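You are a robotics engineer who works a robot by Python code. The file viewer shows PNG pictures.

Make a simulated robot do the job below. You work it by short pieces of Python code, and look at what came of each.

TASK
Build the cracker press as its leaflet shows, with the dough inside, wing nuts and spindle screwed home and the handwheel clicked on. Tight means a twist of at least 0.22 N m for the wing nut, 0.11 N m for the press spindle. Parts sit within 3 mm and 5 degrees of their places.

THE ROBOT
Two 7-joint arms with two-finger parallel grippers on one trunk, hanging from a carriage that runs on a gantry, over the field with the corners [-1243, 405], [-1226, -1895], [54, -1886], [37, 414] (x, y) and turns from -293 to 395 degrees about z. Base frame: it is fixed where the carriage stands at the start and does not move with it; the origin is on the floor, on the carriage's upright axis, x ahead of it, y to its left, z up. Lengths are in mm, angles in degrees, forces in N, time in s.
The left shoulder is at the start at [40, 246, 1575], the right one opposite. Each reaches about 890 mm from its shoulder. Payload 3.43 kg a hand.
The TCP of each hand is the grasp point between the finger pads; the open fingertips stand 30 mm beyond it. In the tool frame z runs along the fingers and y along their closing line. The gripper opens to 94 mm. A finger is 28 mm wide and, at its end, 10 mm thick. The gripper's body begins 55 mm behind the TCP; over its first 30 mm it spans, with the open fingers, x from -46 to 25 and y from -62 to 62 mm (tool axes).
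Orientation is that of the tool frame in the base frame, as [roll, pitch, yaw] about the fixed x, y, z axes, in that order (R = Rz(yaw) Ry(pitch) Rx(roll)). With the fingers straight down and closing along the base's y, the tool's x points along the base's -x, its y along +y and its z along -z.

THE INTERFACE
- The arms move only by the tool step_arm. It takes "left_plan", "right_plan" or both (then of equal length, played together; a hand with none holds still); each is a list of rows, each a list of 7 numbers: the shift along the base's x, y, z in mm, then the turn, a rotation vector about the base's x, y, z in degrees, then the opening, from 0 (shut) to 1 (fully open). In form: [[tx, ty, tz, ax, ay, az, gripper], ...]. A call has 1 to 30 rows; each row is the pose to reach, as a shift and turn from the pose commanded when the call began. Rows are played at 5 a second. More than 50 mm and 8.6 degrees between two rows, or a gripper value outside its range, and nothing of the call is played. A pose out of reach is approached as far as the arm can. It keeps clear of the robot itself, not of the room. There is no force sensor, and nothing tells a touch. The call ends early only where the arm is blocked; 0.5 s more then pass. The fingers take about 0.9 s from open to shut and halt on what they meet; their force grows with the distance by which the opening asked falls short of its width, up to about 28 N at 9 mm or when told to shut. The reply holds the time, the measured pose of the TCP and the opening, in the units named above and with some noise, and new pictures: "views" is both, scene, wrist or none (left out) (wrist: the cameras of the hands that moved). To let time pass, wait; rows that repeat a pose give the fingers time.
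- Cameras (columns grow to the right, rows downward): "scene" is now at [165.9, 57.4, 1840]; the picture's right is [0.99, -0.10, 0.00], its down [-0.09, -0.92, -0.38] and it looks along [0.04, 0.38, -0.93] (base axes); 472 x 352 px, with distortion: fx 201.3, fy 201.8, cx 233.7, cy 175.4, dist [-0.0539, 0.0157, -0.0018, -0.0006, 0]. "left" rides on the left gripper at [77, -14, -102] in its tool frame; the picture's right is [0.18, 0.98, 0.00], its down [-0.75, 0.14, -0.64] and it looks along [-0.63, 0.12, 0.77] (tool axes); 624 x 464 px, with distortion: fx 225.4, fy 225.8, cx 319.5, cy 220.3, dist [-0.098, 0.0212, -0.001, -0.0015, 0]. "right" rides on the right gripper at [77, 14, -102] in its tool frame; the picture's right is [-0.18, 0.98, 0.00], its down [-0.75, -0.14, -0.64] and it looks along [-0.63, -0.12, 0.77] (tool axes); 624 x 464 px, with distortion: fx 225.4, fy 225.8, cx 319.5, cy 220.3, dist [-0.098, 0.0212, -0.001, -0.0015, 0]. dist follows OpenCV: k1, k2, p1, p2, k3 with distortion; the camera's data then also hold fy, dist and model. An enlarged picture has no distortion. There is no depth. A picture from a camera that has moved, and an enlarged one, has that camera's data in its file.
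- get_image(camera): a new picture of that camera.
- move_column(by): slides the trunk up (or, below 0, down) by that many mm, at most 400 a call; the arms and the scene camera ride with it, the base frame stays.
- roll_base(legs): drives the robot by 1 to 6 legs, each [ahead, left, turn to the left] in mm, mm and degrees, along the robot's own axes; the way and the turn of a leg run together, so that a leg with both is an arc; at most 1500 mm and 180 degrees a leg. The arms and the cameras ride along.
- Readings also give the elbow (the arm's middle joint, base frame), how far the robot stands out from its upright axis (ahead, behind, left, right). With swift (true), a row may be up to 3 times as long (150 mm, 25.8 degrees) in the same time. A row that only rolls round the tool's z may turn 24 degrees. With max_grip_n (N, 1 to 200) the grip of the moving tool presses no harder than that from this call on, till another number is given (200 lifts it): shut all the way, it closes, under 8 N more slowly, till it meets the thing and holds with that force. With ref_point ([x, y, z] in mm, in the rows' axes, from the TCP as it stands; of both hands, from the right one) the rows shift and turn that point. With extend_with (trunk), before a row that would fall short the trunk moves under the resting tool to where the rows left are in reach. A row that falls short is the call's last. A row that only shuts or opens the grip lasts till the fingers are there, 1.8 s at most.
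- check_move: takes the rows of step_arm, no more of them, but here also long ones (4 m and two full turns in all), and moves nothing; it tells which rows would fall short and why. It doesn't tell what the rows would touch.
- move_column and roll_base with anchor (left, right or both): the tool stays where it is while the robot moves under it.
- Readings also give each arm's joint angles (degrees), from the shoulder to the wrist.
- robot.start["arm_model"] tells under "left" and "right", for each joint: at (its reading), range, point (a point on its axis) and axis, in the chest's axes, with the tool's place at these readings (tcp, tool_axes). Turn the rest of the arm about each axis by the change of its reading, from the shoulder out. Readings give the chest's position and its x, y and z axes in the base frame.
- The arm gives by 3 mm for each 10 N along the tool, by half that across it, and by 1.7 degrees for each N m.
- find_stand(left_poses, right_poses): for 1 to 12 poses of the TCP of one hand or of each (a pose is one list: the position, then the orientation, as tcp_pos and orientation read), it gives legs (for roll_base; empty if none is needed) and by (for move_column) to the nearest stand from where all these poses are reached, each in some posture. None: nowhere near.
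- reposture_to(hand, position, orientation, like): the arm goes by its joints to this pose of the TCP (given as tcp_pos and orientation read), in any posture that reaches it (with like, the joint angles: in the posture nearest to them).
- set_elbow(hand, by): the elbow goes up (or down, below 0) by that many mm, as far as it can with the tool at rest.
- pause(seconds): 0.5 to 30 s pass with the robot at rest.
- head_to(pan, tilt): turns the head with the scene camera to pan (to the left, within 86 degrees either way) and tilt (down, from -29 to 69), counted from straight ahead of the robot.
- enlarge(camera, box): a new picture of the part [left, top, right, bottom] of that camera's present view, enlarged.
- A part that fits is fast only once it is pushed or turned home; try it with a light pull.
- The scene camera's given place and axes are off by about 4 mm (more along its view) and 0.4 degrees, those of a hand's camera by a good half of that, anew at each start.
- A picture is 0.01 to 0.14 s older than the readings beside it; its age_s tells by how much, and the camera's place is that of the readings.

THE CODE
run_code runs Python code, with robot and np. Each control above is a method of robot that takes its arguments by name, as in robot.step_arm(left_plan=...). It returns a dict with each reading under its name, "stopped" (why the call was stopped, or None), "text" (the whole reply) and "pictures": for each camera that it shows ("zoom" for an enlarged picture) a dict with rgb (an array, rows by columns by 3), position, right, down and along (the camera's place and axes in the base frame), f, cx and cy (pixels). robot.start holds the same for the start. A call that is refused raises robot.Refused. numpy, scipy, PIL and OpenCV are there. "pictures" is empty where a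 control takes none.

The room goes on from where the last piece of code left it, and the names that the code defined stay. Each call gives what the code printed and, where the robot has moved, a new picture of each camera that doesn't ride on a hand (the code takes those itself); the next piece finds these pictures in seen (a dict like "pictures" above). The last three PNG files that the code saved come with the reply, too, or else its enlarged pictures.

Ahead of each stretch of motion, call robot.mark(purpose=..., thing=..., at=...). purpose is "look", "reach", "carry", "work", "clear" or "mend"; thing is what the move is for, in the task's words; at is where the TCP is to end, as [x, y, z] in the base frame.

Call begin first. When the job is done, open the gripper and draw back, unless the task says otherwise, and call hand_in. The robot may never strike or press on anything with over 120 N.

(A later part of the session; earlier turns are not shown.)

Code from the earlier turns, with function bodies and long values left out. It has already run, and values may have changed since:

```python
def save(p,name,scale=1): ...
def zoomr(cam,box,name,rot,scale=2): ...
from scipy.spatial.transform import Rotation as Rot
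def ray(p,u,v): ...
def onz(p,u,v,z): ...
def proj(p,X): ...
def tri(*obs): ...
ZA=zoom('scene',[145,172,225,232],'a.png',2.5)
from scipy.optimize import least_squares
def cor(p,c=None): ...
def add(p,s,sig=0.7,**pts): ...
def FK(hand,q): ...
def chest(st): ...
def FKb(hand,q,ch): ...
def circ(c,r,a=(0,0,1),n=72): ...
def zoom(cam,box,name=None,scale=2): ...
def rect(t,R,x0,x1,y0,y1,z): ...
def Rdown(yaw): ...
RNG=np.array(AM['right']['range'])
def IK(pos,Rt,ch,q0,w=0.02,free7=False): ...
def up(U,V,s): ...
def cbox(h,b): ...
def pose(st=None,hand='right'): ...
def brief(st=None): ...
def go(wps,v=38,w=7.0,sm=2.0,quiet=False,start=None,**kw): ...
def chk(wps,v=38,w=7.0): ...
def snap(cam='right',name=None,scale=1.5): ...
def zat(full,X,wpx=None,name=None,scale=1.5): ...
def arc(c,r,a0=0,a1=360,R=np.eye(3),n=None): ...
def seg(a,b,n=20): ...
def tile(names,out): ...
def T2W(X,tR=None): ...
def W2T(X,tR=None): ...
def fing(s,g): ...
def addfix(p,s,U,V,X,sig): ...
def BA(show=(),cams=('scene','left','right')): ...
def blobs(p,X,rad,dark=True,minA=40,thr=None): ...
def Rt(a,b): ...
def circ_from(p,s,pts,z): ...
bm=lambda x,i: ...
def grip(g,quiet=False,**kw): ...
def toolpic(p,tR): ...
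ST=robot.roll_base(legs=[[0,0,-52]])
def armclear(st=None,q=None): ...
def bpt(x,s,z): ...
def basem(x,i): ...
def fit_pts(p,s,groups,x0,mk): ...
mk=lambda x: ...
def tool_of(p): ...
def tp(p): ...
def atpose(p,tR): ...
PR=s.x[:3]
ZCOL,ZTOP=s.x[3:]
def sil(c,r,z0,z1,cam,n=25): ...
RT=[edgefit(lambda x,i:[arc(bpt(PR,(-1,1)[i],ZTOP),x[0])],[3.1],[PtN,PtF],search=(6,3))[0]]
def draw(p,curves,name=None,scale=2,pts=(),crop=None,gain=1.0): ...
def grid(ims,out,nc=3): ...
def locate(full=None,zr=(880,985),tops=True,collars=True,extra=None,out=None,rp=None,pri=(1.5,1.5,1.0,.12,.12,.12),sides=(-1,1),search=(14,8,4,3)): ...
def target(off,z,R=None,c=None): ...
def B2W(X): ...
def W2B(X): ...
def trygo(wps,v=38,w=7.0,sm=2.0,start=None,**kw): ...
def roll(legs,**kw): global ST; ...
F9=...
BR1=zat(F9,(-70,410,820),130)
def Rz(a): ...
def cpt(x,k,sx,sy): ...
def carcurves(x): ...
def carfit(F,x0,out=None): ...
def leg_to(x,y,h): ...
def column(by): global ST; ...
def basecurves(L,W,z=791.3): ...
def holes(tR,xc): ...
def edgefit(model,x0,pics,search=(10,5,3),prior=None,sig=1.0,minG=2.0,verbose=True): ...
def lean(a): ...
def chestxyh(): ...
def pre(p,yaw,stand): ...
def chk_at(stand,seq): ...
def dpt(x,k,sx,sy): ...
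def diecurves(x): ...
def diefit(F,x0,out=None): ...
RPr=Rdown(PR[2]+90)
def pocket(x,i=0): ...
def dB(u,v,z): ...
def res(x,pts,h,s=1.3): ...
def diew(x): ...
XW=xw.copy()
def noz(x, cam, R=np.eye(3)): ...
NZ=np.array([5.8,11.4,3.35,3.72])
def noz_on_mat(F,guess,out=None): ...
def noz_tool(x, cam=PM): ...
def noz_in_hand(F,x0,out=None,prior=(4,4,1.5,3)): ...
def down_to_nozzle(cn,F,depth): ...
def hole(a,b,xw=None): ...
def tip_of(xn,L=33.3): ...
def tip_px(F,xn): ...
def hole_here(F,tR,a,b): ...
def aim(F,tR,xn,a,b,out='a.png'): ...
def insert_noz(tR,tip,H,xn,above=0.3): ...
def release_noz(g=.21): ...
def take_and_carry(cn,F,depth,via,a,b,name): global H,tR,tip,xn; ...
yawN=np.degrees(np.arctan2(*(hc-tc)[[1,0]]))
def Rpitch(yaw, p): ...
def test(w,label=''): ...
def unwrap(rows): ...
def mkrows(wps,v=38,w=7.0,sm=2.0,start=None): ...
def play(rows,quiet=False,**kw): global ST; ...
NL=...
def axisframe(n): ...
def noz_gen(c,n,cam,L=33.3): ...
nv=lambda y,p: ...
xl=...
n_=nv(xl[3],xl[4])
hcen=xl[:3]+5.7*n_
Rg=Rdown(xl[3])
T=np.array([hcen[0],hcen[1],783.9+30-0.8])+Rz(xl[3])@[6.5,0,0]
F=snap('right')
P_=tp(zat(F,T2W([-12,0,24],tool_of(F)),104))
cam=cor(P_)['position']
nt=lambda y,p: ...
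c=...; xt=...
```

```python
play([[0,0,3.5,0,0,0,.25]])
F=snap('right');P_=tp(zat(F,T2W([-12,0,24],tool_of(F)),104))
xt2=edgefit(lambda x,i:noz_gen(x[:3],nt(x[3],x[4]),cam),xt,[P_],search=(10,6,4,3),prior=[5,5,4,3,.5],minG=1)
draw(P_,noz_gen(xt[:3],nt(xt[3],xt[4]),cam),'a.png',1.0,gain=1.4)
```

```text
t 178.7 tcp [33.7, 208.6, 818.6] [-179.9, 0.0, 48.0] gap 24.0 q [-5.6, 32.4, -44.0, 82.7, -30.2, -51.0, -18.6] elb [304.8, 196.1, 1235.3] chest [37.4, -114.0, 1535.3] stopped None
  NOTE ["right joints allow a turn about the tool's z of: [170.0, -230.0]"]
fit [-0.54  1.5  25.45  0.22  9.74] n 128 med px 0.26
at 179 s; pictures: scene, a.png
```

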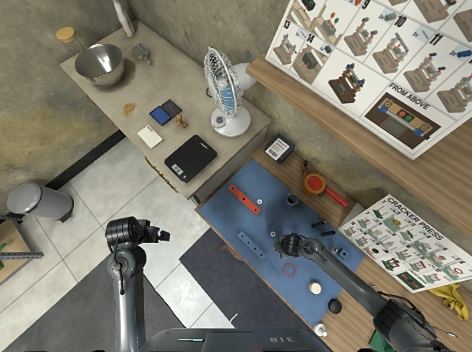

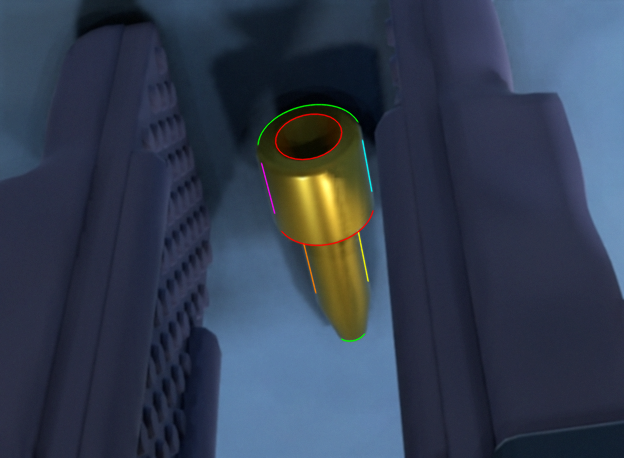

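```python
TIPZ=32.7
play([[0,0,1.5,0,0,0,0],[0,0,1.5,0,0,0,0]],max_grip_n=200)
def noz_held(F,x0,out='a.png',prior=(3,1,1.0,3,6)):
    P_=tp(zat(F,T2W([-12,0,26],tool_of(F)),104));cam=cor(P_)['position']
    f=lambda x,i:[c for k,c in enumerate(noz_gen(x[:3],nt(x[3],x[4]),cam))]
    x=edgefit(f,x0,[P_],search=(10,6,4,3),prior=prior,minG=1);draw(P_,f(x,0),out,1.2,gain=1.4);return x
t,R=pose()
go([(t+[0,0,45],None,0)],v=16)
F=snap('right');xt3=noz_held(F,[xt2[0],-.45,xt2[2],0,9.7])
```

```text
t 179.5 tcp [33.9, 207.7, 820.0] [-179.9, 0.0, 47.9] gap 10.7 q [-5.7, 32.5, -44.1, 83.0, -30.1, -51.2, -18.5] elb [306.0, 199.3, 1236.6] chest [37.4, -114.2, 1535.4] stopped None
  NOTE ["right joints allow a turn about the tool's z of: [170.0, -230.0]"]
t 180.9 tcp [33.8, 206.4, 867.4] [-179.8, 0.0, 47.9] gap 10.6 q [-9.0, 35.1, -38.7, 93.4, -38.8, -56.6, -12.1] elb [326.2, 197.9, 1245.3] chest [37.4, -114.2, 1535.5] stopped None
  NOTE ["right joints allow a turn about the tool's z of: [180.0, -230.0]"]
fit [ 1.21  0.15 23.8   1.29 18.08] n 92 med px 0.65
at 181 s; pictures: scene, a.png
```

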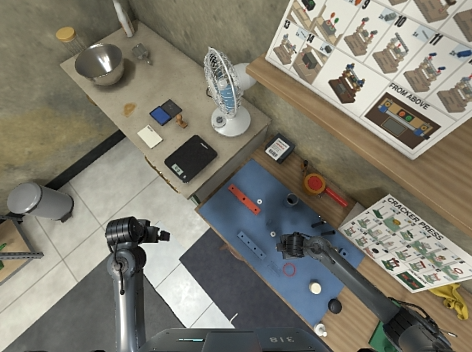

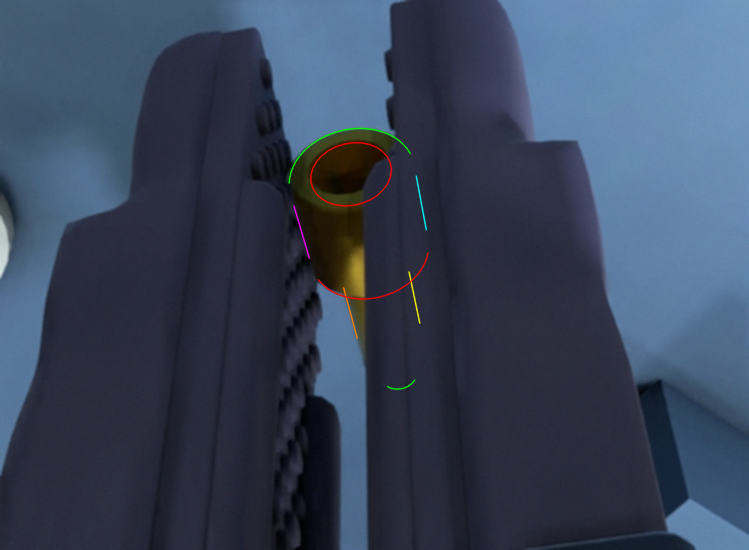

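```python
XT=np.array([-.54,-.45,25.5,0,9.7]);tipT=XT[:3]+33.3*nt(0,9.7)
H=B2W([10.9,10.9,871.6])[0];Rh=Rpitch(PR[2]-90,80.3);print(Rh@nt(0,9.7))
T=target(tipT,884,Rh,H);print(T)
robot.mark(purpose='carry',thing='fourth nozzle',at=[float(T[0]),float(T[1]),float(T[2]-27)])
w=[((120,235,925),Rpitch(38,8),0),((280,262,945),Rpitch(20,38),0),((470,282,950),Rpitch(8,70),0),(T+[-15,0,14],Rh,0,22),(T,Rh,0,10)]
if trygo(w,v=30,w=6):
    F=snap('right','b.png',1.5);xt4=noz_held(F,XT,prior=(.01,.01,.01,.01,.01))
    armclear()
```

```text
[-0. -0. -1.]
[580.83 290.94 922.13]
t 186.3 tcp [579.4, 291.8, 919.9] [-179.7, -80.3, 3.7] gap 10.6 q [-22.8, 44.8, -30.4, 50.5, -37.0, -84.8, 15.8] elb [396.8, 197.8, 1294.3] chest [37.4, -114.2, 1535.5] stopped None
  NOTE ["right joints allow a turn about the tool's z of: [360.0, -260.0]"]
fit [-0.54 -0.45 25.5  -0.    9.7 ] n 89 med px 1.75
{'pNfore': 203, 'pNj5': 189, 'pNj6': 189, 'pNflange': 137, 'pFfore': 182, 'pFj5': 165, 'pFj6': 186, 'pFflange': 127}
at 186 s; pictures: scene, b.png, a.png
```

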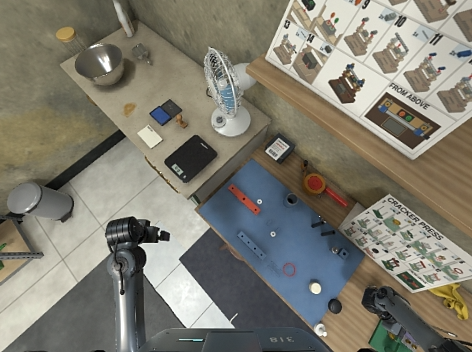

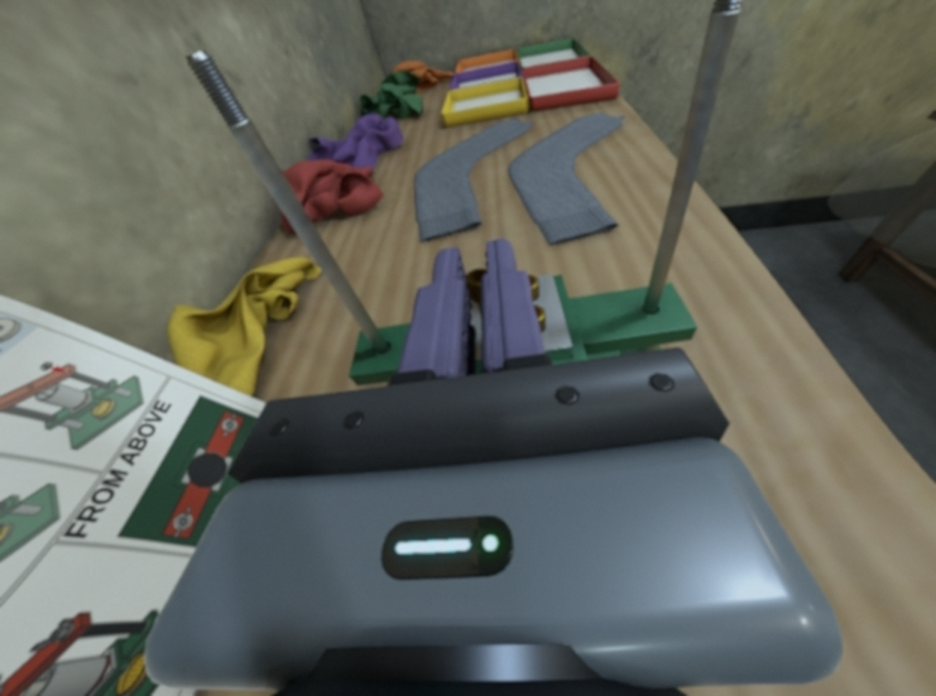

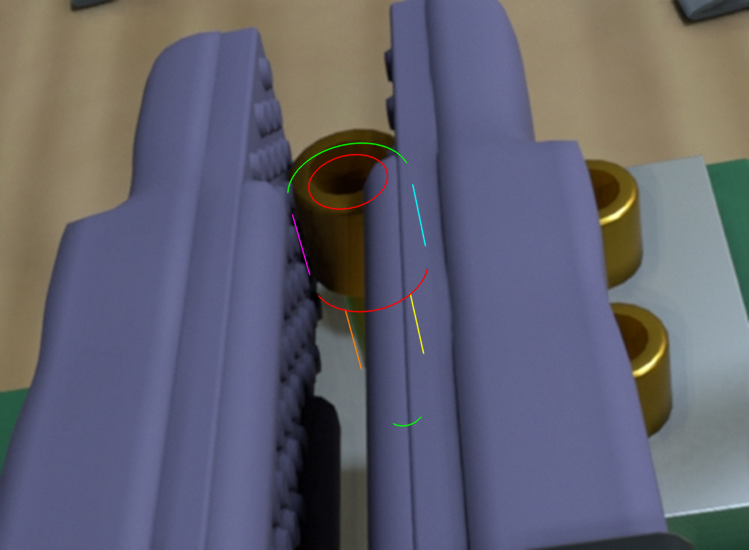

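```python
P_=tp(zat(F,T2W([-12,0,26],tool_of(F)),104));cam=cor(P_)['position']
def vis_curves(x,i=0):
    cs=noz_gen(np.array([x[0],x[1],x[2]]),nt(0,x[3]),cam);out=[]
    for k in (1,4,5,6):
        uv=proj(cor(P_),cs[k]);m=(uv[:,0]>262)&(uv[:,0]<(322 if k==1 else 300)) if k!=1 else (uv[:,0]>250)&(uv[:,0]<322)
        out.append((k,m))
    return out
x0=[0.05,-.45,27,9.7];MS=[(k,m) for k,m in vis_curves(x0) if m.sum()>3];print([(k,m.sum()) for k,m in MS])
f=lambda x,i:[noz_gen(np.array(x[:3]),nt(0,x[3]),cam)[k][m] for k,m in MS]
xv=edgefit(f,x0,[P_],search=(6,4,3),prior=[1,.3,.3,3],minG=.5);im1=draw(P_,f(xv,0),None,1.1,gain=1.5)
tipT=xv[:3]+33.3*nt(0,xv[3])
tR,F=locate(F,zr=(875,985),collars=False,tops=False,extra=[(bpt(PR,1,1000),104,[arc(bpt(PR,1,ZTOP),RT[0],n=30)])],pri=(1.5,1.5,1.0,.15,.15,.15))
print('tip',W2B(T2W(tipT,tR)),'axis',tR[1]@nt(0,xv[3]))
Pd=atpose(zat(F,B2W([-15,0,872])[0],104),tR)
im2=draw(Pd,[c for c in diew(XW)[4:]]+[arc(hole(-1,b)+[0,0,11.4],3.72) for b in(-1,1)],None,1.1,gain=1.3);grid([im1,im2],'a.png');print(XW)
```

```text
[(1, np.int64(15)), (5, np.int64(10)), (6, np.int64(9))]
fit [ 0.05 -0.31 27.01 10.1 ] n 34 med px 0.21
fit [-2.26 -1.12  0.15 -0.05 -0.06 -0.04] n 161 med px 0.26
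located tcp [576.63 289.87 918.65] [-179.97  -80.25    4.18] | reading [579.4, 291.8, 919.9] [-179.7, -80.3, 3.7]
tip [[ 10.04  13.37 880.83]] axis [ 0.01  0.   -1.  ]
[ -0.42  -1.37  -0.14 871.6    0.21   0.21]
at 186 s; pictures: a.png
```

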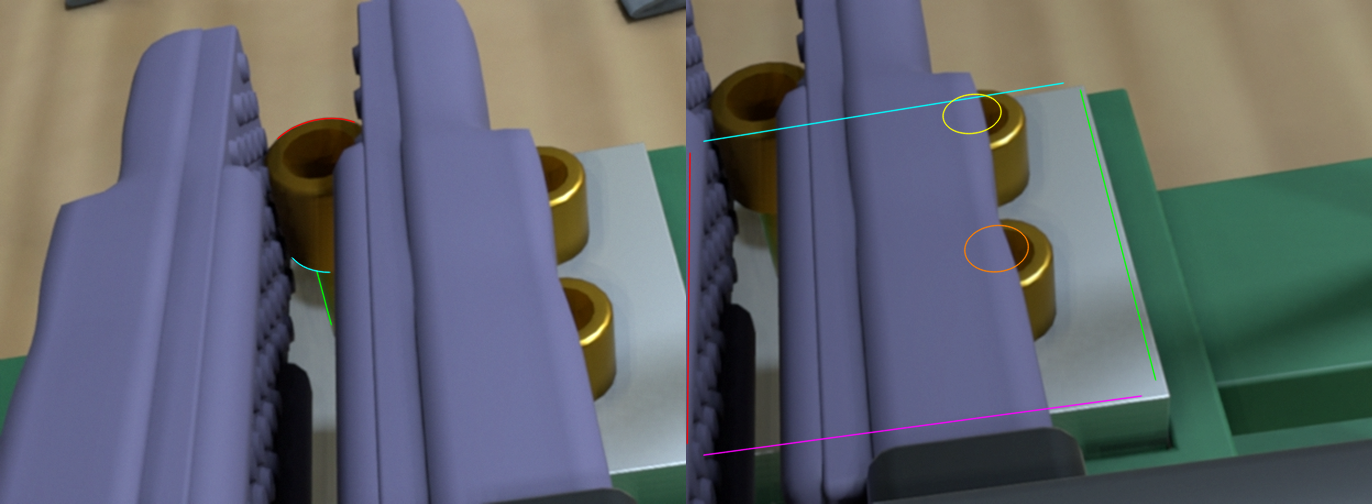

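```python
H=B2W([10.7,11.1,871.6])[0];Rh=tR[1]
go([(target(tipT,877,Rh,H),Rh,0,4),(target(tipT,864,Rh,H),Rh,0,4)],sm=1.5,start=tR)
F=snap('right');P_=tp(zat(F,T2W([-12,0,26],tool_of(F)),104))
xv2=edgefit(f,xv,[P_],search=(6,4,3),prior=[1,.3,.3,3],minG=.5);draw(P_,f(xv,0),'a.png',1.1,gain=1.5)
tR,F=locate(F,zr=(875,985),collars=False,tops=False,extra=[(B2W([-20,0,872])[0],104,[B2W(seg([-29.2,-25,871.6],[-29.2,22,871.6])),B2W(seg([-27,27.1,871.6],[-16,27.1,871.6],10))])],pri=(1.5,1.5,1.0,.15,.15,.15))
print('tip',W2B(T2W(tipT,tR)))
```

```text
t 187.7 tcp [583.4, 294.0, 901.8] [-179.7, -80.3, 3.9] gap 10.6 q [-17.7, 42.6, -36.7, 42.5, -31.9, -80.6, 12.5] elb [380.2, 199.0, 1280.2] chest [37.4, -114.2, 1535.5] stopped None
  NOTE ["right joints allow a turn about the tool's z of: [260.0, -220.0]"]
fit [ 0.24 -0.27 26.87  9.44] n 34 med px 0.28
fit [-2.01 -0.46  0.71 -0.23 -0.06  0.19] n 190 med px 0.26
located tcp [579.72 291.34 900.79] [179.31 -80.19   5.09] | reading [583.4, 294.0, 901.8] [-179.7, -80.3, 3.9]
tip [[ 11.29  10.23 862.94]]
at 188 s; pictures: scene, a.png
```

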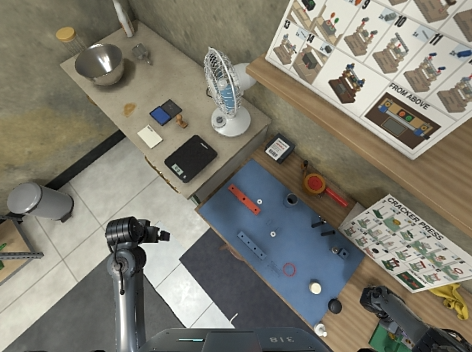

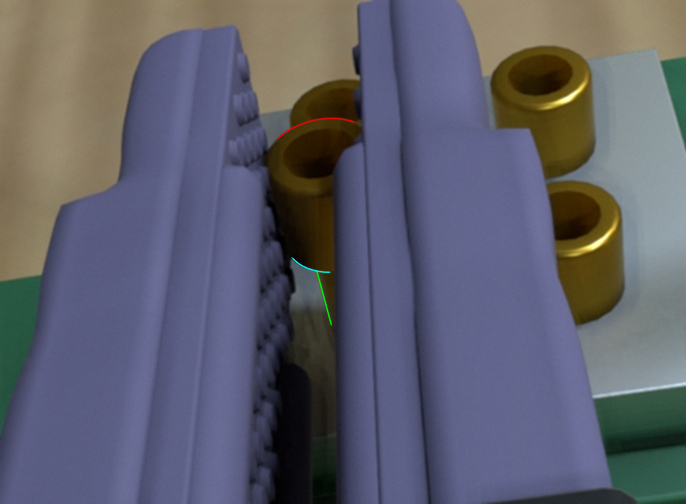

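```python
play([[*dB(-.2,.3,-3),0,0,0,0],[*dB(-.3,.5,-6),0,0,0,0],[*dB(-.3,.5,-7.5),0,0,0,0]],quiet=True)
robot.mark(purpose='clear',thing='fourth nozzle',at=[540,288,935])
play([[0,0,0,0,0,0,.16]],quiet=True)
t,R=pose()
go([(t+dB(0,4,20),None,.16,10),(t+dB(0,45,42),Rpitch(PR[2]-90,72),.45,22)])
tR,F=locate(zr=(875,985),collars=False,tops=False)
Pd=atpose(zat(F,B2W([0,0,876])[0],120),tR)
draw(Pd,[arc(hole(a,b)+dB(-.8,.5,11.4),3.72) for a in(-1,1) for b in(-1,1)],'a.png',1.4,gain=1.3)
```

```text
t 192.1 tcp [537.8, 289.4, 936.2] [-179.8, -72.1, 4.3] gap 45.8 q [-33.1, 46.0, -15.6, 68.1, -46.7, -88.5, 20.0] elb [432.8, 177.8, 1317.2] chest [37.5, -114.2, 1535.5] stopped None
  NOTE ["right joints allow a turn about the tool's z of: [360.0, -250.0]"]
fit [-1.72 -0.88 -0.   -0.05 -0.01 -0.02] n 160 med px 0.25
located tcp [534.97 287.32 936.57] [-179.93  -72.09    4.39] | reading [537.8, 289.4, 936.2] [-179.8, -72.1, 4.3]
at 192 s; pictures: scene, a.png
```

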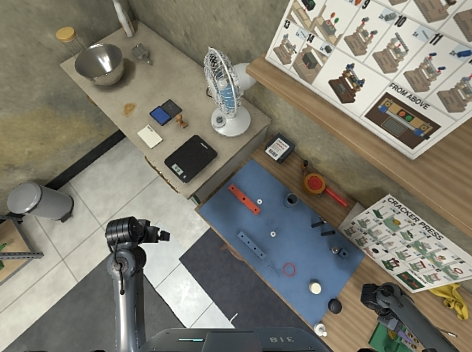

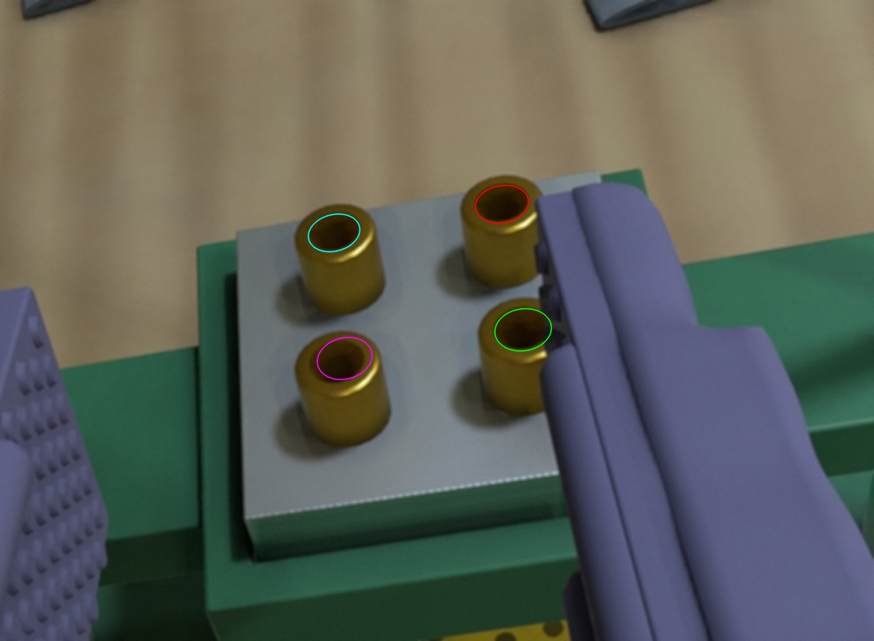

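```python
robot.mark(purpose='reach',thing='gasket ring (leaflet step 6)',at=[129,161,819])
w=[((420,275,945),Rpitch(10,52),.6),((240,215,915),Rpitch(35,18),.75),((129,161,866),Rdown(55),.78,28)]
test(w+[((129,161,819),None,.7),((129,161,880),None,0),((300,240,930),Rdown(30),0),((617,283,945),Rdown(4.1),0),((617,283,903),None,0)])
if trygo(w):
    F=snap('right');G1=zat(F,(129,161,789),150,'a.png',1.5)
```

```text
34 every row is in reach
t 195.7 tcp [128.8, 161.2, 867.3] [179.8, 0.1, 55.1] gap 72.8 q [-14.8, 49.0, -52.1, 101.8, -23.2, -50.5, -16.6] elb [387.1, 226.0, 1295.2] chest [37.3, -114.2, 1535.5] stopped None
  NOTE ["right joints allow a turn about the tool's z of: [200.0, -210.0]"]
at 196 s; pictures: scene, a.png
```

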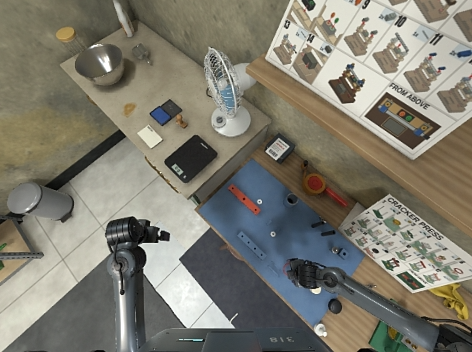

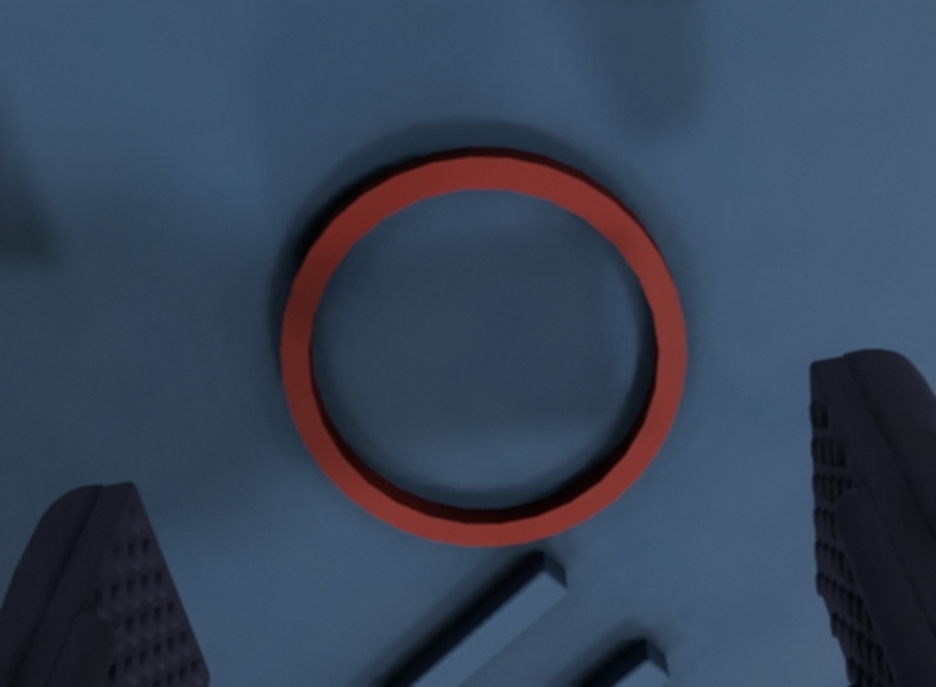

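```python
c=circ_from(G1,1.5,[(485,156),(488,547),(281,350),(687,340)],790);print(c)
xg=edgefit(lambda x,i:[arc([x[0],x[1],790],x[2],145,325),arc([x[0],x[1],790],x[3],-35,145),arc([x[0],x[1],790-x[4]],x[3],190,280)],[c[0],c[1],c[3],c[3]-4,4],[G1],search=(6,4,3))
Rg=Rdown(55)
go([((xg[0],xg[1],828),Rg,.72,16),((xg[0],xg[1],818.3),Rg,.72,5)],start=tool_of(F))
def ringfit(F,x0,ro,ri,out='a.png',prior=(4,4,3,2,2),w=160,vis=((-60,60),(120,240))):
    P_=tp(zat(F,T2W([0,0,x0[2]],tool_of(F)),w))
    f=lambda x,i:[arc(x[:3],ro,a,b,R=Rt(x[3],x[4])) for a,b in vis]+[arc(x[:3],ri,R=Rt(x[3],x[4]))]
    x=edgefit(f,x0,[P_],search=(16,8,4,3),prior=prior,minG=1);draw(P_,f(x,0),out,1.2,gain=1.3);return x
F=snap('right');xr=ringfit(F,[0,0,28.7,0,0],xg[2],xg[3],prior=(4,4,3,.3,.3))
```

```text
[129.36 158.15 790.    28.1 ]
fit [129.3  158.31  28.02  24.14   4.74] n 75 med px 0.22
t 197.3 tcp [128.7, 162.2, 819.2] [-179.8, -0.1, 55.0] gap 67.6 q [-12.3, 44.1, -55.5, 91.0, -17.1, -45.6, -22.4] elb [365.6, 215.6, 1275.8] chest [37.5, -114.2, 1535.5] stopped None
  NOTE ["right joints allow a turn about the tool's z of: [200.0, -210.0]"]
fit [-1.52  0.8  28.67 -0.09  0.  ] n 100 med px 0.23
at 197 s; pictures: scene, a.png
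```

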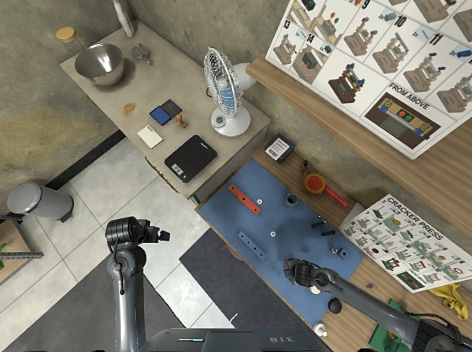

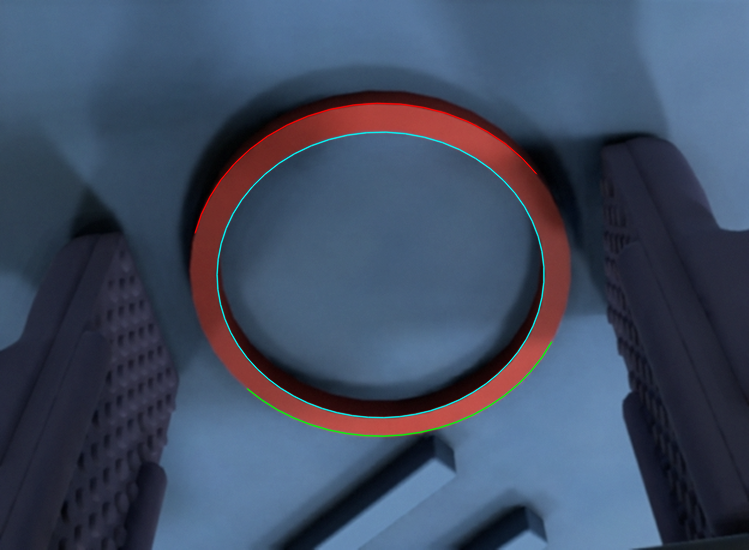

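```python
grip(0,max_grip_n=18)
robot.mark(purpose='carry',thing='gasket ring',at=[618,282,904])
t,R=pose()
go([(t+[0,0,12],None,0,8),(t+[8,6,55],None,0,20)])
F=snap('right');xr=ringfit(F,[xr[0],-.4,28.7,0,0],xg[2],xg[3],prior=(4,4,3,4,4))
```

```text
t 198.6 tcp [128.6, 161.9, 819.1] [-179.8, 0.0, 55.0] gap 53.3 q [-12.3, 44.0, -55.5, 91.0, -17.1, -45.6, -22.4] elb [365.6, 215.6, 1275.8] chest [37.4, -114.2, 1535.5] stopped None
  NOTE ["right joints allow a turn about the tool's z of: [200.0, -210.0]"]
t 200.1 tcp [136.4, 165.2, 875.0] [-179.8, 0.0, 55.0] gap 53.3 q [-15.7, 51.2, -51.9, 103.7, -22.5, -49.9, -16.2] elb [392.2, 231.5, 1308.3] chest [37.5, -114.2, 1535.5] stopped None
  NOTE ["right joints allow a turn about the tool's z of: [210.0, -210.0]"]
fit [-0.74 -0.17 27.9   0.28 -0.54] n 100 med px 0.25
at 200 s; pictures: scene, a.png
```

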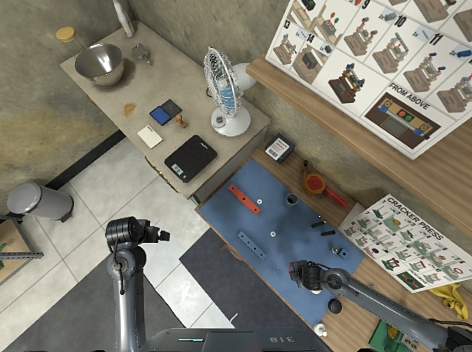

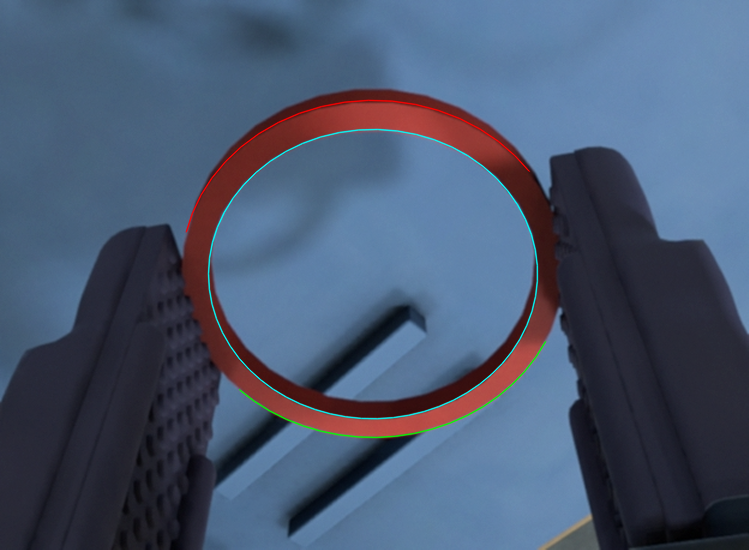

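```python
R4=Rdown(PR[2]-90)
if trygo([((300,240,925),Rdown(32),0),((510,276,940),R4,0),((617.5,282.5,935),R4,0,24)],v=30,w=6):
    armclear();tR,F=locate(zr=(890,985),collars=False);xr=ringfit(F,xr,xg[2],xg[3],prior=(4,4,3,4,4))
    Pd=atpose(zat(F,B2W([0,0,880])[0],150),tR)
    draw(Pd,[arc(hole(a,b)+dB(-.8,.5,11.4),3.72) for a in(-1,1) for b in(-1,1)]+diew(XW)[4:],'b.png',1.4,gain=1.3)
```

```text
t 204.5 tcp [619.5, 282.9, 932.4] [179.8, -0.1, 3.9] gap 53.3 q [-51.0, 74.6, -53.4, 62.2, 15.7, 17.3, 36.1] elb [466.5, 258.2, 1447.3] chest [37.4, -114.2, 1535.5] stopped None
  NOTE ["right joints allow a turn about the tool's z of: [150.0, -230.0]"]
{'pNfore': 159, 'pNj5': 152, 'pNj6': 87, 'pNflange': 51, 'pFfore': 168, 'pFj5': 166, 'pFj6': 85, 'pFflange': 49}
fit [ 1.04  0.37  0.66 -0.1  -0.09  0.03] n 219 med px 0.47
located tcp [618.97 282.25 933.97] [179.77  -0.06   4.02] | reading [619.5, 282.9, 932.4] [179.8, -0.1, 3.9]
fit [-0.91 -0.2  28.02  0.12 -0.02] n 100 med px 0.33
at 205 s; pictures: scene, a.png, b.png
```

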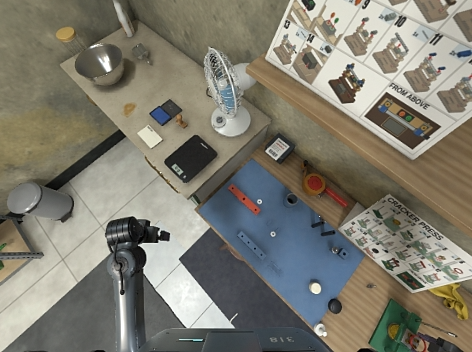

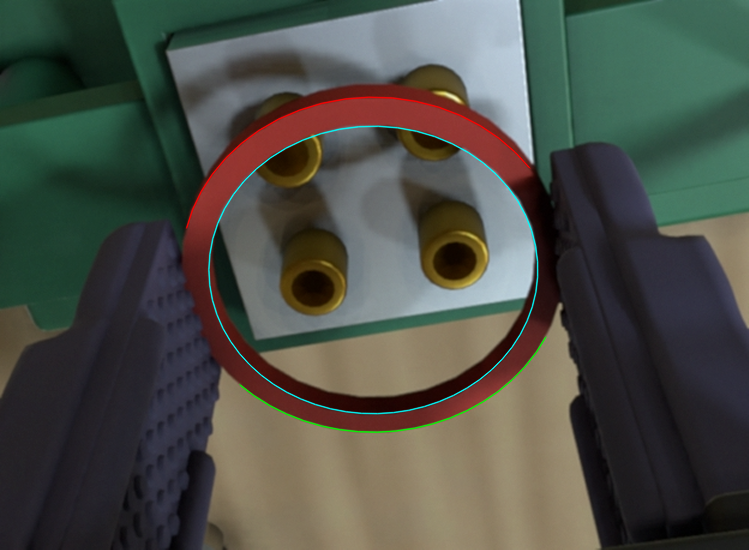

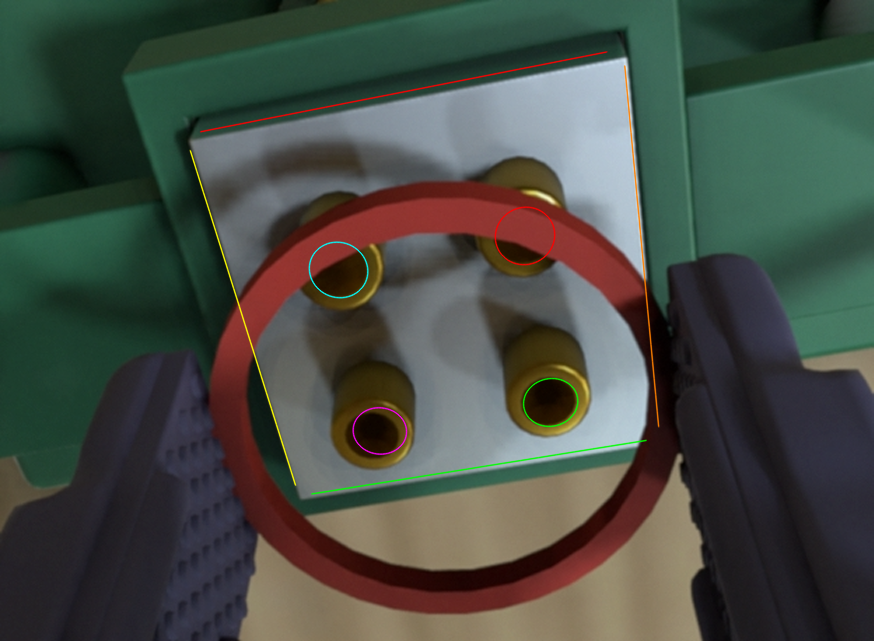

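```python
ZH=871.6+11.4
hs=[]
for (a,b),uv in {(1,1):(374,431),(-1,1):(548,400),(1,-1):(342,268),(-1,-1):(522,235)}.items():
    c=onz(cor(Pd),*up(*uv,1.4),ZH)
    x=edgefit(lambda x,i:[arc([x[0],x[1],ZH-.4],5.8,135,240)]+([arc([x[0],x[1],ZH],3.72)] if b==1 else [arc([x[0],x[1],ZH],3.72,140,230)]),c[:2],[Pd],search=(5,3),minG=1,verbose=False)
    hs.append(W2B([x[0],x[1],ZH])[0])
hs=np.array(hs);print(hs,hs.mean(0),np.linalg.norm(hs[:,:2]-hs.mean(0)[:2],axis=1)+5.8)
CG=B2W(hs.mean(0))[0];offg=xr[:3]+[0,0,4.3]
go([(target(offg,886,R4,CG),R4,0)],v=9,sm=1.5,start=tR)
tR,F=locate(zr=(890,985),collars=False);xr=ringfit(F,xr,xg[2],xg[3],prior=(4,4,3,4,4));offg=xr[:3]+[0,0,4.3];print(W2B(T2W(offg,tR)))
```

```text
[[ 12.02  11.64 883.  ]
 [-12.93  11.02 883.  ]
 [ 10.88 -13.12 883.  ]
 [-13.05 -13.09 883.  ]] [ -0.77  -0.89 883.  ] [23.7  22.82 22.69 23.11]
t 205.6 tcp [618.3, 285.8, 919.4] [179.8, -0.1, 3.9] gap 53.3 q [-45.8, 72.5, -57.3, 58.8, 14.7, 18.2, 35.8] elb [464.5, 252.4, 1434.3] chest [36.5, -114.1, 1533.5] stopped None
  NOTE ["right joints allow a turn about the tool's z of: [360.0, -230.0]"]
fit [ 0.76 -0.41 -0.   -0.06  0.02  0.03] n 149 med px 0.46
located tcp [618.36 284.   919.72] [179.75  -0.05   4.03] | reading [618.3, 285.8, 919.4] [179.8, -0.1, 3.9]
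fit [-0.92 -0.22 28.05  0.2  -0.09] n 100 med px 0.27
[[  0.9   -0.1  887.37]]
at 206 s; pictures: scene, a.png
```

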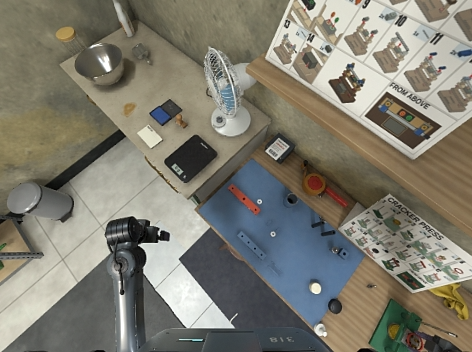

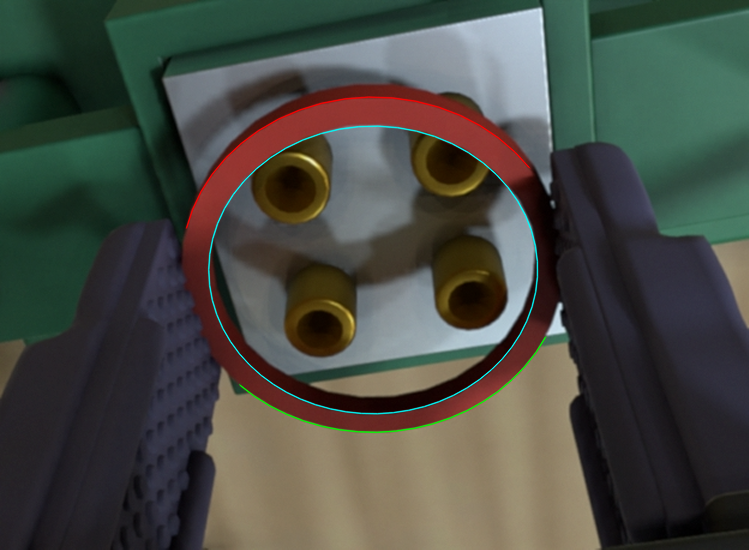

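```python
def heads(F,tR,hs0):
    Pd=atpose(zat(F,B2W([0,0,883])[0],130),tR);o=[]
    for h in hs0:
        x=edgefit(lambda x,i:[arc([x[0],x[1],ZH],3.72)],B2W(h)[0][:2],[Pd],search=(10,5,3),minG=1,verbose=False);o.append(W2B([x[0],x[1],ZH])[0])
    o=np.array(o);s=least_squares(lambda c:np.linalg.norm(o[:,:2]-c[:2],axis=1)-c[2],[0,0,17]).x
    print(o[:,:2].ravel(),'circle',s);return o,s,Pd
hs,cc,Pd=heads(F,tR,hs)
CG=B2W([cc[0],cc[1],0])[0]
go([(target(offg,885,R4,CG),R4,0,2.5),(target(offg,880,R4,CG),R4,0,2.5)],sm=1,start=tR)
tR,F=locate(zr=(890,985),collars=False);xr=ringfit(F,xr,xg[2],xg[3],prior=(4,4,3,4,4));offg=xr[:3]+[0,0,4.3];print(W2B(T2W(offg,tR)))
```

```text
[ 11.96  11.64 -12.96  11.02  10.75 -13.09 -13.16 -13.05] circle [-0.68 -0.62 17.26]
t 206.9 tcp [619.0, 283.9, 909.1] [-179.8, 0.2, 4.5] gap 53.3 q [-44.6, 70.5, -57.4, 56.4, 14.4, 19.0, 34.4] elb [464.9, 246.2, 1425.7] chest [36.5, -114.1, 1533.5] stopped None
  NOTE ["right joints allow a turn about the tool's z of: [360.0, -240.0]"]
fit [ 1.46  0.01 -0.   -0.07 -0.03  0.01] n 160 med px 0.48
located tcp [619.52 281.85 910.32] [-179.86    0.25    4.49] | reading [619.0, 283.9, 909.1] [-179.8, 0.2, 4.5]
fit [-0.95 -0.25 28.13  0.16 -0.15] n 100 med px 0.3
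[[ -1.08  -0.9  877.9 ]]
at 207 s; pictures: scene, a.png
```

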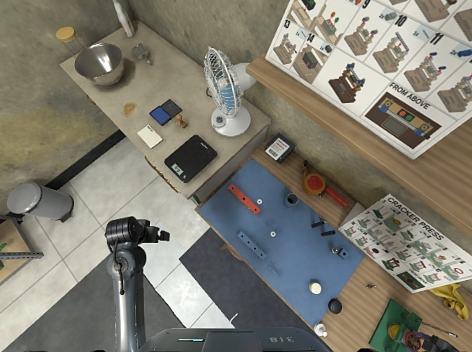

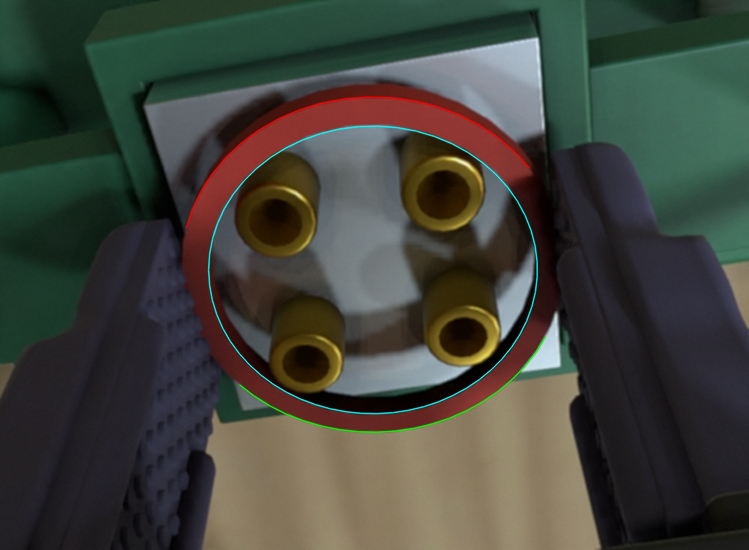

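```python
play([[*dB(.15,.1,-2.5),0,0,0,0],[*dB(.3,.2,-5),0,0,0,0],[*dB(.3,.2,-6),0,0,0,0]],quiet=True)
robot.mark(purpose='clear',thing='gasket ring',at=[618,283,940])
play([[0,0,0,0,0,0,.68],[0,0,0,0,0,0,.68]],quiet=True)
t,R=pose();go([(t+[0,0,36],None,.7)],v=18)
tR,F=locate(zr=(890,985),collars=False);hs,cc,Pd=heads(F,tR,hs)
xgw=edgefit(lambda x,i:[arc(x[:3],xg[2],R=Rt(x[3],x[4])),arc(x[:3],xg[3],-60,60,R=Rt(x[3],x[4]))],[*CG[:2],876,0,0],[Pd],search=(10,5,3),prior=[3,3,3,3,3]);print('gasket',W2B(xgw[:3]))
draw(Pd,[arc(xgw[:3],xg[2],R=Rt(xgw[3],xgw[4]))],'a.png',1.2,gain=1.3)
def jac(q,ch):
    t,R,P,A=FKb('right',q,ch);return t,R,P,np.vstack([np.cross(A,t-P).T/1000,A.T])
def simulate(q0,wps,start,ch=None,Wt=np.ones(7)):
    ch=ch or chest(ST);q=np.array(q0,float);t0,R0_,_,_=FKb('right',q,ch);out=[]
    for r in mkrows(wps,start=start):
        T=t0+r[:3];Rr=Rot.from_rotvec(np.radians(r[3:6])).as_matrix()@R0_
        for k in range(12):
            t,R,P,J=jac(q,ch);e=np.concatenate([(T-t)/1000,Rot.from_matrix(Rr@R.T).as_rotvec()])*(.35 if k<8 else 1)
            Jw=J/Wt;q=np.clip(q+np.degrees((Jw.T@np.linalg.solve(Jw@Jw.T+1e-6*np.eye(6),e))/Wt),RNG[:,0],RNG[:,1])
        out.append((q.copy(),P[3].copy(),P[5].copy()))
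    return out
o=simulate([-15.7,51.2,-51.9,103.7,-22.5,-49.9,-16.2],[((300,240,925),Rdown(32),0),((510,276,940),R4,0),((617.5,282.5,935),R4,0)],(np.array([136.4,165.2,875.]),Rdown(55)));print(o[-1][0].round(),o[-1][1].round())
o=simulate([-3.4,-7.9,-38.1,61.2,17.9,-62.4,84.8],[((-170,78,868),None,0),((-60,215,915),Rdown(240),0),((200,300,935),Rdown(212),0),((480,275,945),RPr,0),((617,283,945),RPr,0)],(np.array([-169.8,77.9,822.7]),Rdown(252)));print(o[-1][0].round(),o[-1][1].round(),'actual [-28.6 20.1 94.3 52.6 -62.3 -59.3 94.7]')
```

```text
t 210.4 tcp [618.8, 283.4, 940.9] [-179.8, 0.1, 4.4] gap 70.5 q [-50.9, 76.5, -56.8, 64.0, 19.3, 16.2, 38.2] elb [462.4, 265.9, 1454.8] chest [36.5, -114.1, 1533.5] stopped None
  NOTE ["right joints allow a turn about the tool's z of: [140.0, -220.0]"]
fit [ 1.08 -0.84  0.23 -0.09  0.01  0.09] n 218 med px 0.48
located tcp [618.99 282.28 942.47] [-179.82    0.11    4.5 ] | reading [618.8, 283.4, 940.9] [-179.8, 0.1, 4.4]
[ 12.03  11.6  -12.91  10.95  10.86 -13.13 -13.09 -13.12] circle [-0.6  -0.67 17.28]
fit [618.39 282.03 876.69   0.04  -0.08] n 80 med px 0.3
gasket [[ -1.14  -0.87 876.69]]
[-52.  75. -53.  63.  17.  17.  36.] [ 465.  259. 1449.]
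[ -9.  15. 111.  64. -18. -81.  37.] [ 307.  125. 1219.] actual [-28.6 20.1 94.3 52.6 -62.3 -59.3 94.7]
at 210 s; pictures: scene, a.png
```

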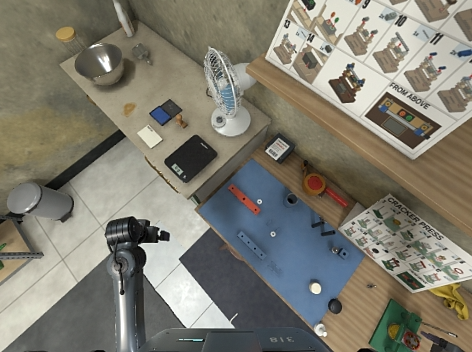

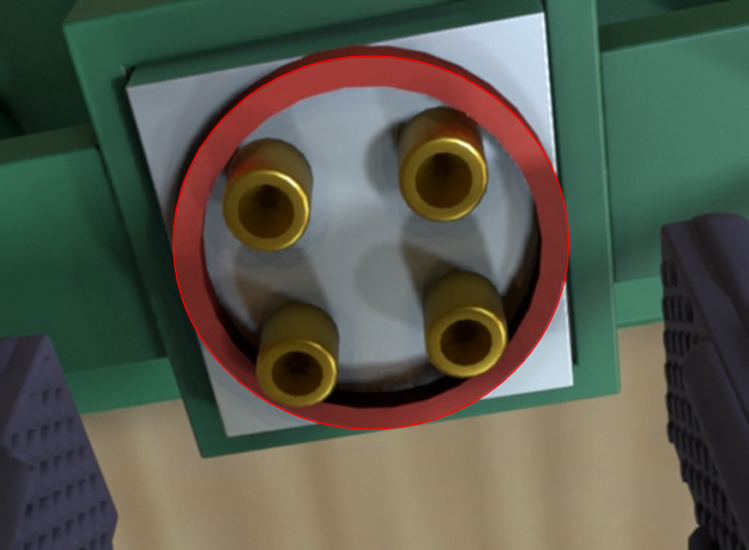

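```python
X,e=tri((cor(ZA),*up(1003,188,2.5)),(cor(F9),*up(219,268,1.5)));print(X,e)
bm=lambda x,i:[arc(x[:3],x[3]),arc(x[:3],x[4])]
xB=edgefit(bm,[*X,28,24],[ZA,BR1],search=(10,5,3),minG=1)
draw(BR1,bm(xB,0)+[arc([*xB[:2],786],xB[3])],'a.png',1.0,gain=1.5)
def predict(wps,label=''):
    o=simulate(ST['right_joint angles'],wps,pose());E=np.array([k[1] for k in o]);Q=np.array([k[0] for k in o])
    d=np.hypot(np.maximum(382-E[:,1],0),np.maximum(np.maximum(1393-E[:,2],E[:,2]-1420),0))-60
    print(label,'end q',Q[-1].round(),'elb',E[-1].round(),'min shelf clr',d.min().round(),'at',E[d.argmin()].round(),'j6 min',Q[:,5].min().round(),'j7',Q[:,6].min().round(),Q[:,6].max().round());return o
for yw in (10,-40,-90):
    w=[((510,278,950),None,.8),((200,290,960),Rdown(4+(yw-4)*.6),.8),((-30,360,950),Rdown(yw),.8),((xB[0],xB[1],905),Rdown(yw),.8),((xB[0],xB[1],862),None,.8)]
    predict(w,yw)
    for y2 in (4.1,184.1): predict(w+[((xB[0],xB[1],930),None,0),((-20,320,985),None,0),((200,290,990),Rdown(yw+((y2 if y2<90 else y2-360)-yw)*.5),0),((510,278,990),Rdown(y2),0),((617,283,980),None,0)],f'   back {y2}')
```

```text
[-75.5  402.93 861.17] [1.63, 1.63]
fit [-76.12 403.35 860.02  27.98  24.26] n 237 med px 0.33
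10 end q [ 28.  27. -47.  52. -52. -40.  25.] elb [ 162.  296. 1266.] min shelf clr 20.0 at [ 429.  310. 1454.] j6 min -46.0 j7 25.0 50.0
   back 4.1 end q [-56.  84. -60.  72.  27.  13.  44.] elb [ 451.  292. 1485.] min shelf clr 18.0 at [ 427.  310. 1450.] j6 min -48.0 j7 28.0 60.0
   back 184.1 end q [-64.  34.  49.  65. -59.  -9. 145.] elb [ 495.   73. 1398.] min shelf clr 20.0 at [ 428.  308. 1450.] j6 min -49.0 j7 29.0 157.0
-40 end q [ 26.  26. -44.  52. -52. -41.  72.] elb [ 163.  291. 1262.] min shelf clr 20.0 at [ 429.  309. 1454.] j6 min -48.0 j7 38.0 95.0
   back 4.1 end q [-58.  84. -57.  72.  26.  13.  43.] elb [ 452.  291. 1486.] min shelf clr 20.0 at [ 429.  307. 1448.] j6 min -50.0 j7 38.0 107.0
   back 184.1 end q [-64.  35.  49.  65. -58.  -8. 146.] elb [ 496.   75. 1400.] min shelf clr 20.0 at [ 429.  308. 1450.] j6 min -51.0 j7 38.0 159.0
-90 end q [ 25.  25. -41.  52. -52. -43. 120.] elb [ 165.  286. 1258.] min shelf clr 21.0 at [ 429.  309. 1454.] j6 min -50.0 j7 38.0 141.0
   back 4.1 end q [-61.  84. -54.  72.  26.  13.  43.] elb [ 453.  290. 1487.] min shelf clr 21.0 at [ 429.  309. 1453.] j6 min -53.0 j7 38.0 154.0
   back 184.1 end q [-64.  35.  48.  65. -58.  -8. 146.] elb [ 496.   75. 1401.] min shelf clr 21.0 at [ 429.  308. 1451.] j6 min -53.0 j7 38.0 172.0
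at 210 s; pictures: a.png
```

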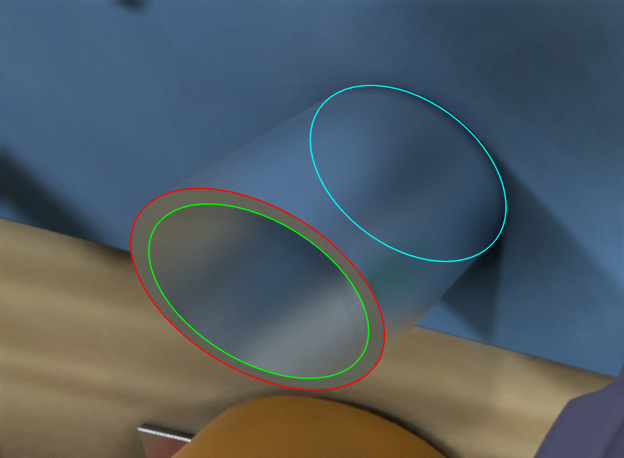

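```python
for via in ([((500,255,945),None,.8),((300,200,935),Rdown(0),.8),((80,240,940),Rdown(0),.8),((-50,360,945),Rdown(0),.8)],
            [((500,255,945),None,.8),((300,200,935),Rdown(-30),.8),((80,240,940),Rdown(-60),.8),((-50,360,945),Rdown(-80),.8)]):
    w=via+[((xB[0],xB[1],915),None,.8),((xB[0],xB[1],870),None,.8)]
    predict(w,'go');test(w)
    yw=Rot.from_matrix(via[-1][1]).as_euler('xyz',degrees=True)[2];y2=4.1 if abs(yw)<5 else -175.9
    w2=w+[((xB[0],xB[1],920),None,0),((-30,320,950),None,0),((100,230,965),Rdown(yw+(y2-yw)*.3),0),((320,205,980),Rdown(yw+(y2-yw)*.7),0),((510,262,990),Rdown(y2),0),((617,283,990),None,0),((617,283,960),None,0)]
    predict(w2,'back');test(w2)
```

```text
go end q [ 26.  27. -44.  54. -54. -42.  34.] elb [ 167.  294. 1264.] min shelf clr 36.0 at [ 443.  294. 1458.] j6 min -51.0 j7 34.0 60.0
 24 every row is in reach
back end q [-53.  80. -59.  68.  23.  14.  41.] elb [ 457.  279. 1471.] min shelf clr 28.0 at [ 437.  300. 1454.] j6 min -51.0 j7 37.0 64.0
 47 every row is in reach
go end q [ 23.  25. -36.  55. -53. -47. 108.] elb [ 170.  280. 1253.] min shelf clr 36.0 at [ 441.  301. 1472.] j6 min -55.0 j7 38.0 129.0
 24 every row is in reach
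back end q [-60.  35.  48.  60. -58. -10. 141.] elb [ 488.   81. 1382.] min shelf clr 36.0 at [ 441.  301. 1472.] j6 min -58.0 j7 38.0 162.0
 47 every row is in reach
at 210 s; pictures: scene
```

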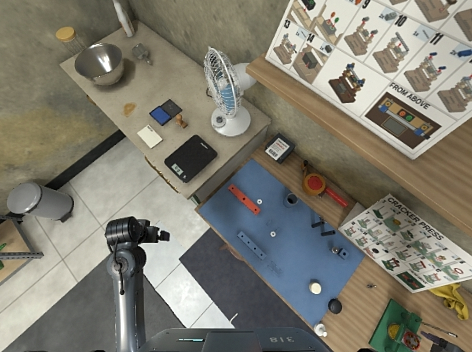

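```python
robot.mark(purpose='reach',thing='barrel (leaflet step 7)',at=[-76,403,870])
if trygo([((500,255,945),None,.8),((300,200,935),Rdown(-30),.8),((80,240,940),Rdown(-60),.8),((-50,360,945),Rdown(-80),.8),((xB[0],xB[1],918),Rdown(-85),.8,24)]):
    F=snap('right');Pb=zat(F,[xB[0],xB[1],845],190)
    xB2=edgefit(lambda x,i:[arc(x[:3],28),arc(x[:3],24.25)],xB[:3],[Pb],search=(16,8,4,3),minG=1)
    xh=edgefit(lambda x,i:[arc([*xB2[:2],x[0]],28,235,315)],[786],[Pb],search=(10,5,3),minG=.7)
    draw(Pb,[arc(xB2,28),arc(xB2,24.25),arc([*xB2[:2],xh[0]],28,215,335)],'a.png',1.2,gain=1.4)
```

```text
t 215.7 tcp [-77.9, 402.3, 919.0] [-179.9, -0.2, -84.7] gap 75.7 q [21.1, 26.7, -29.9, 64.5, -64.2, -52.8, 121.0] elb [187.3, 281.2, 1257.9] chest [38.4, -115.2, 1535.7] stopped None
  NOTE ["right joints allow a turn about the tool's z of: [190.0, -360.0]"]
fit [-77.35 404.14 861.11] n 120 med px 0.23
fit [785.34] n 13 med px 0.02
at 216 s; pictures: scene, a.png
```

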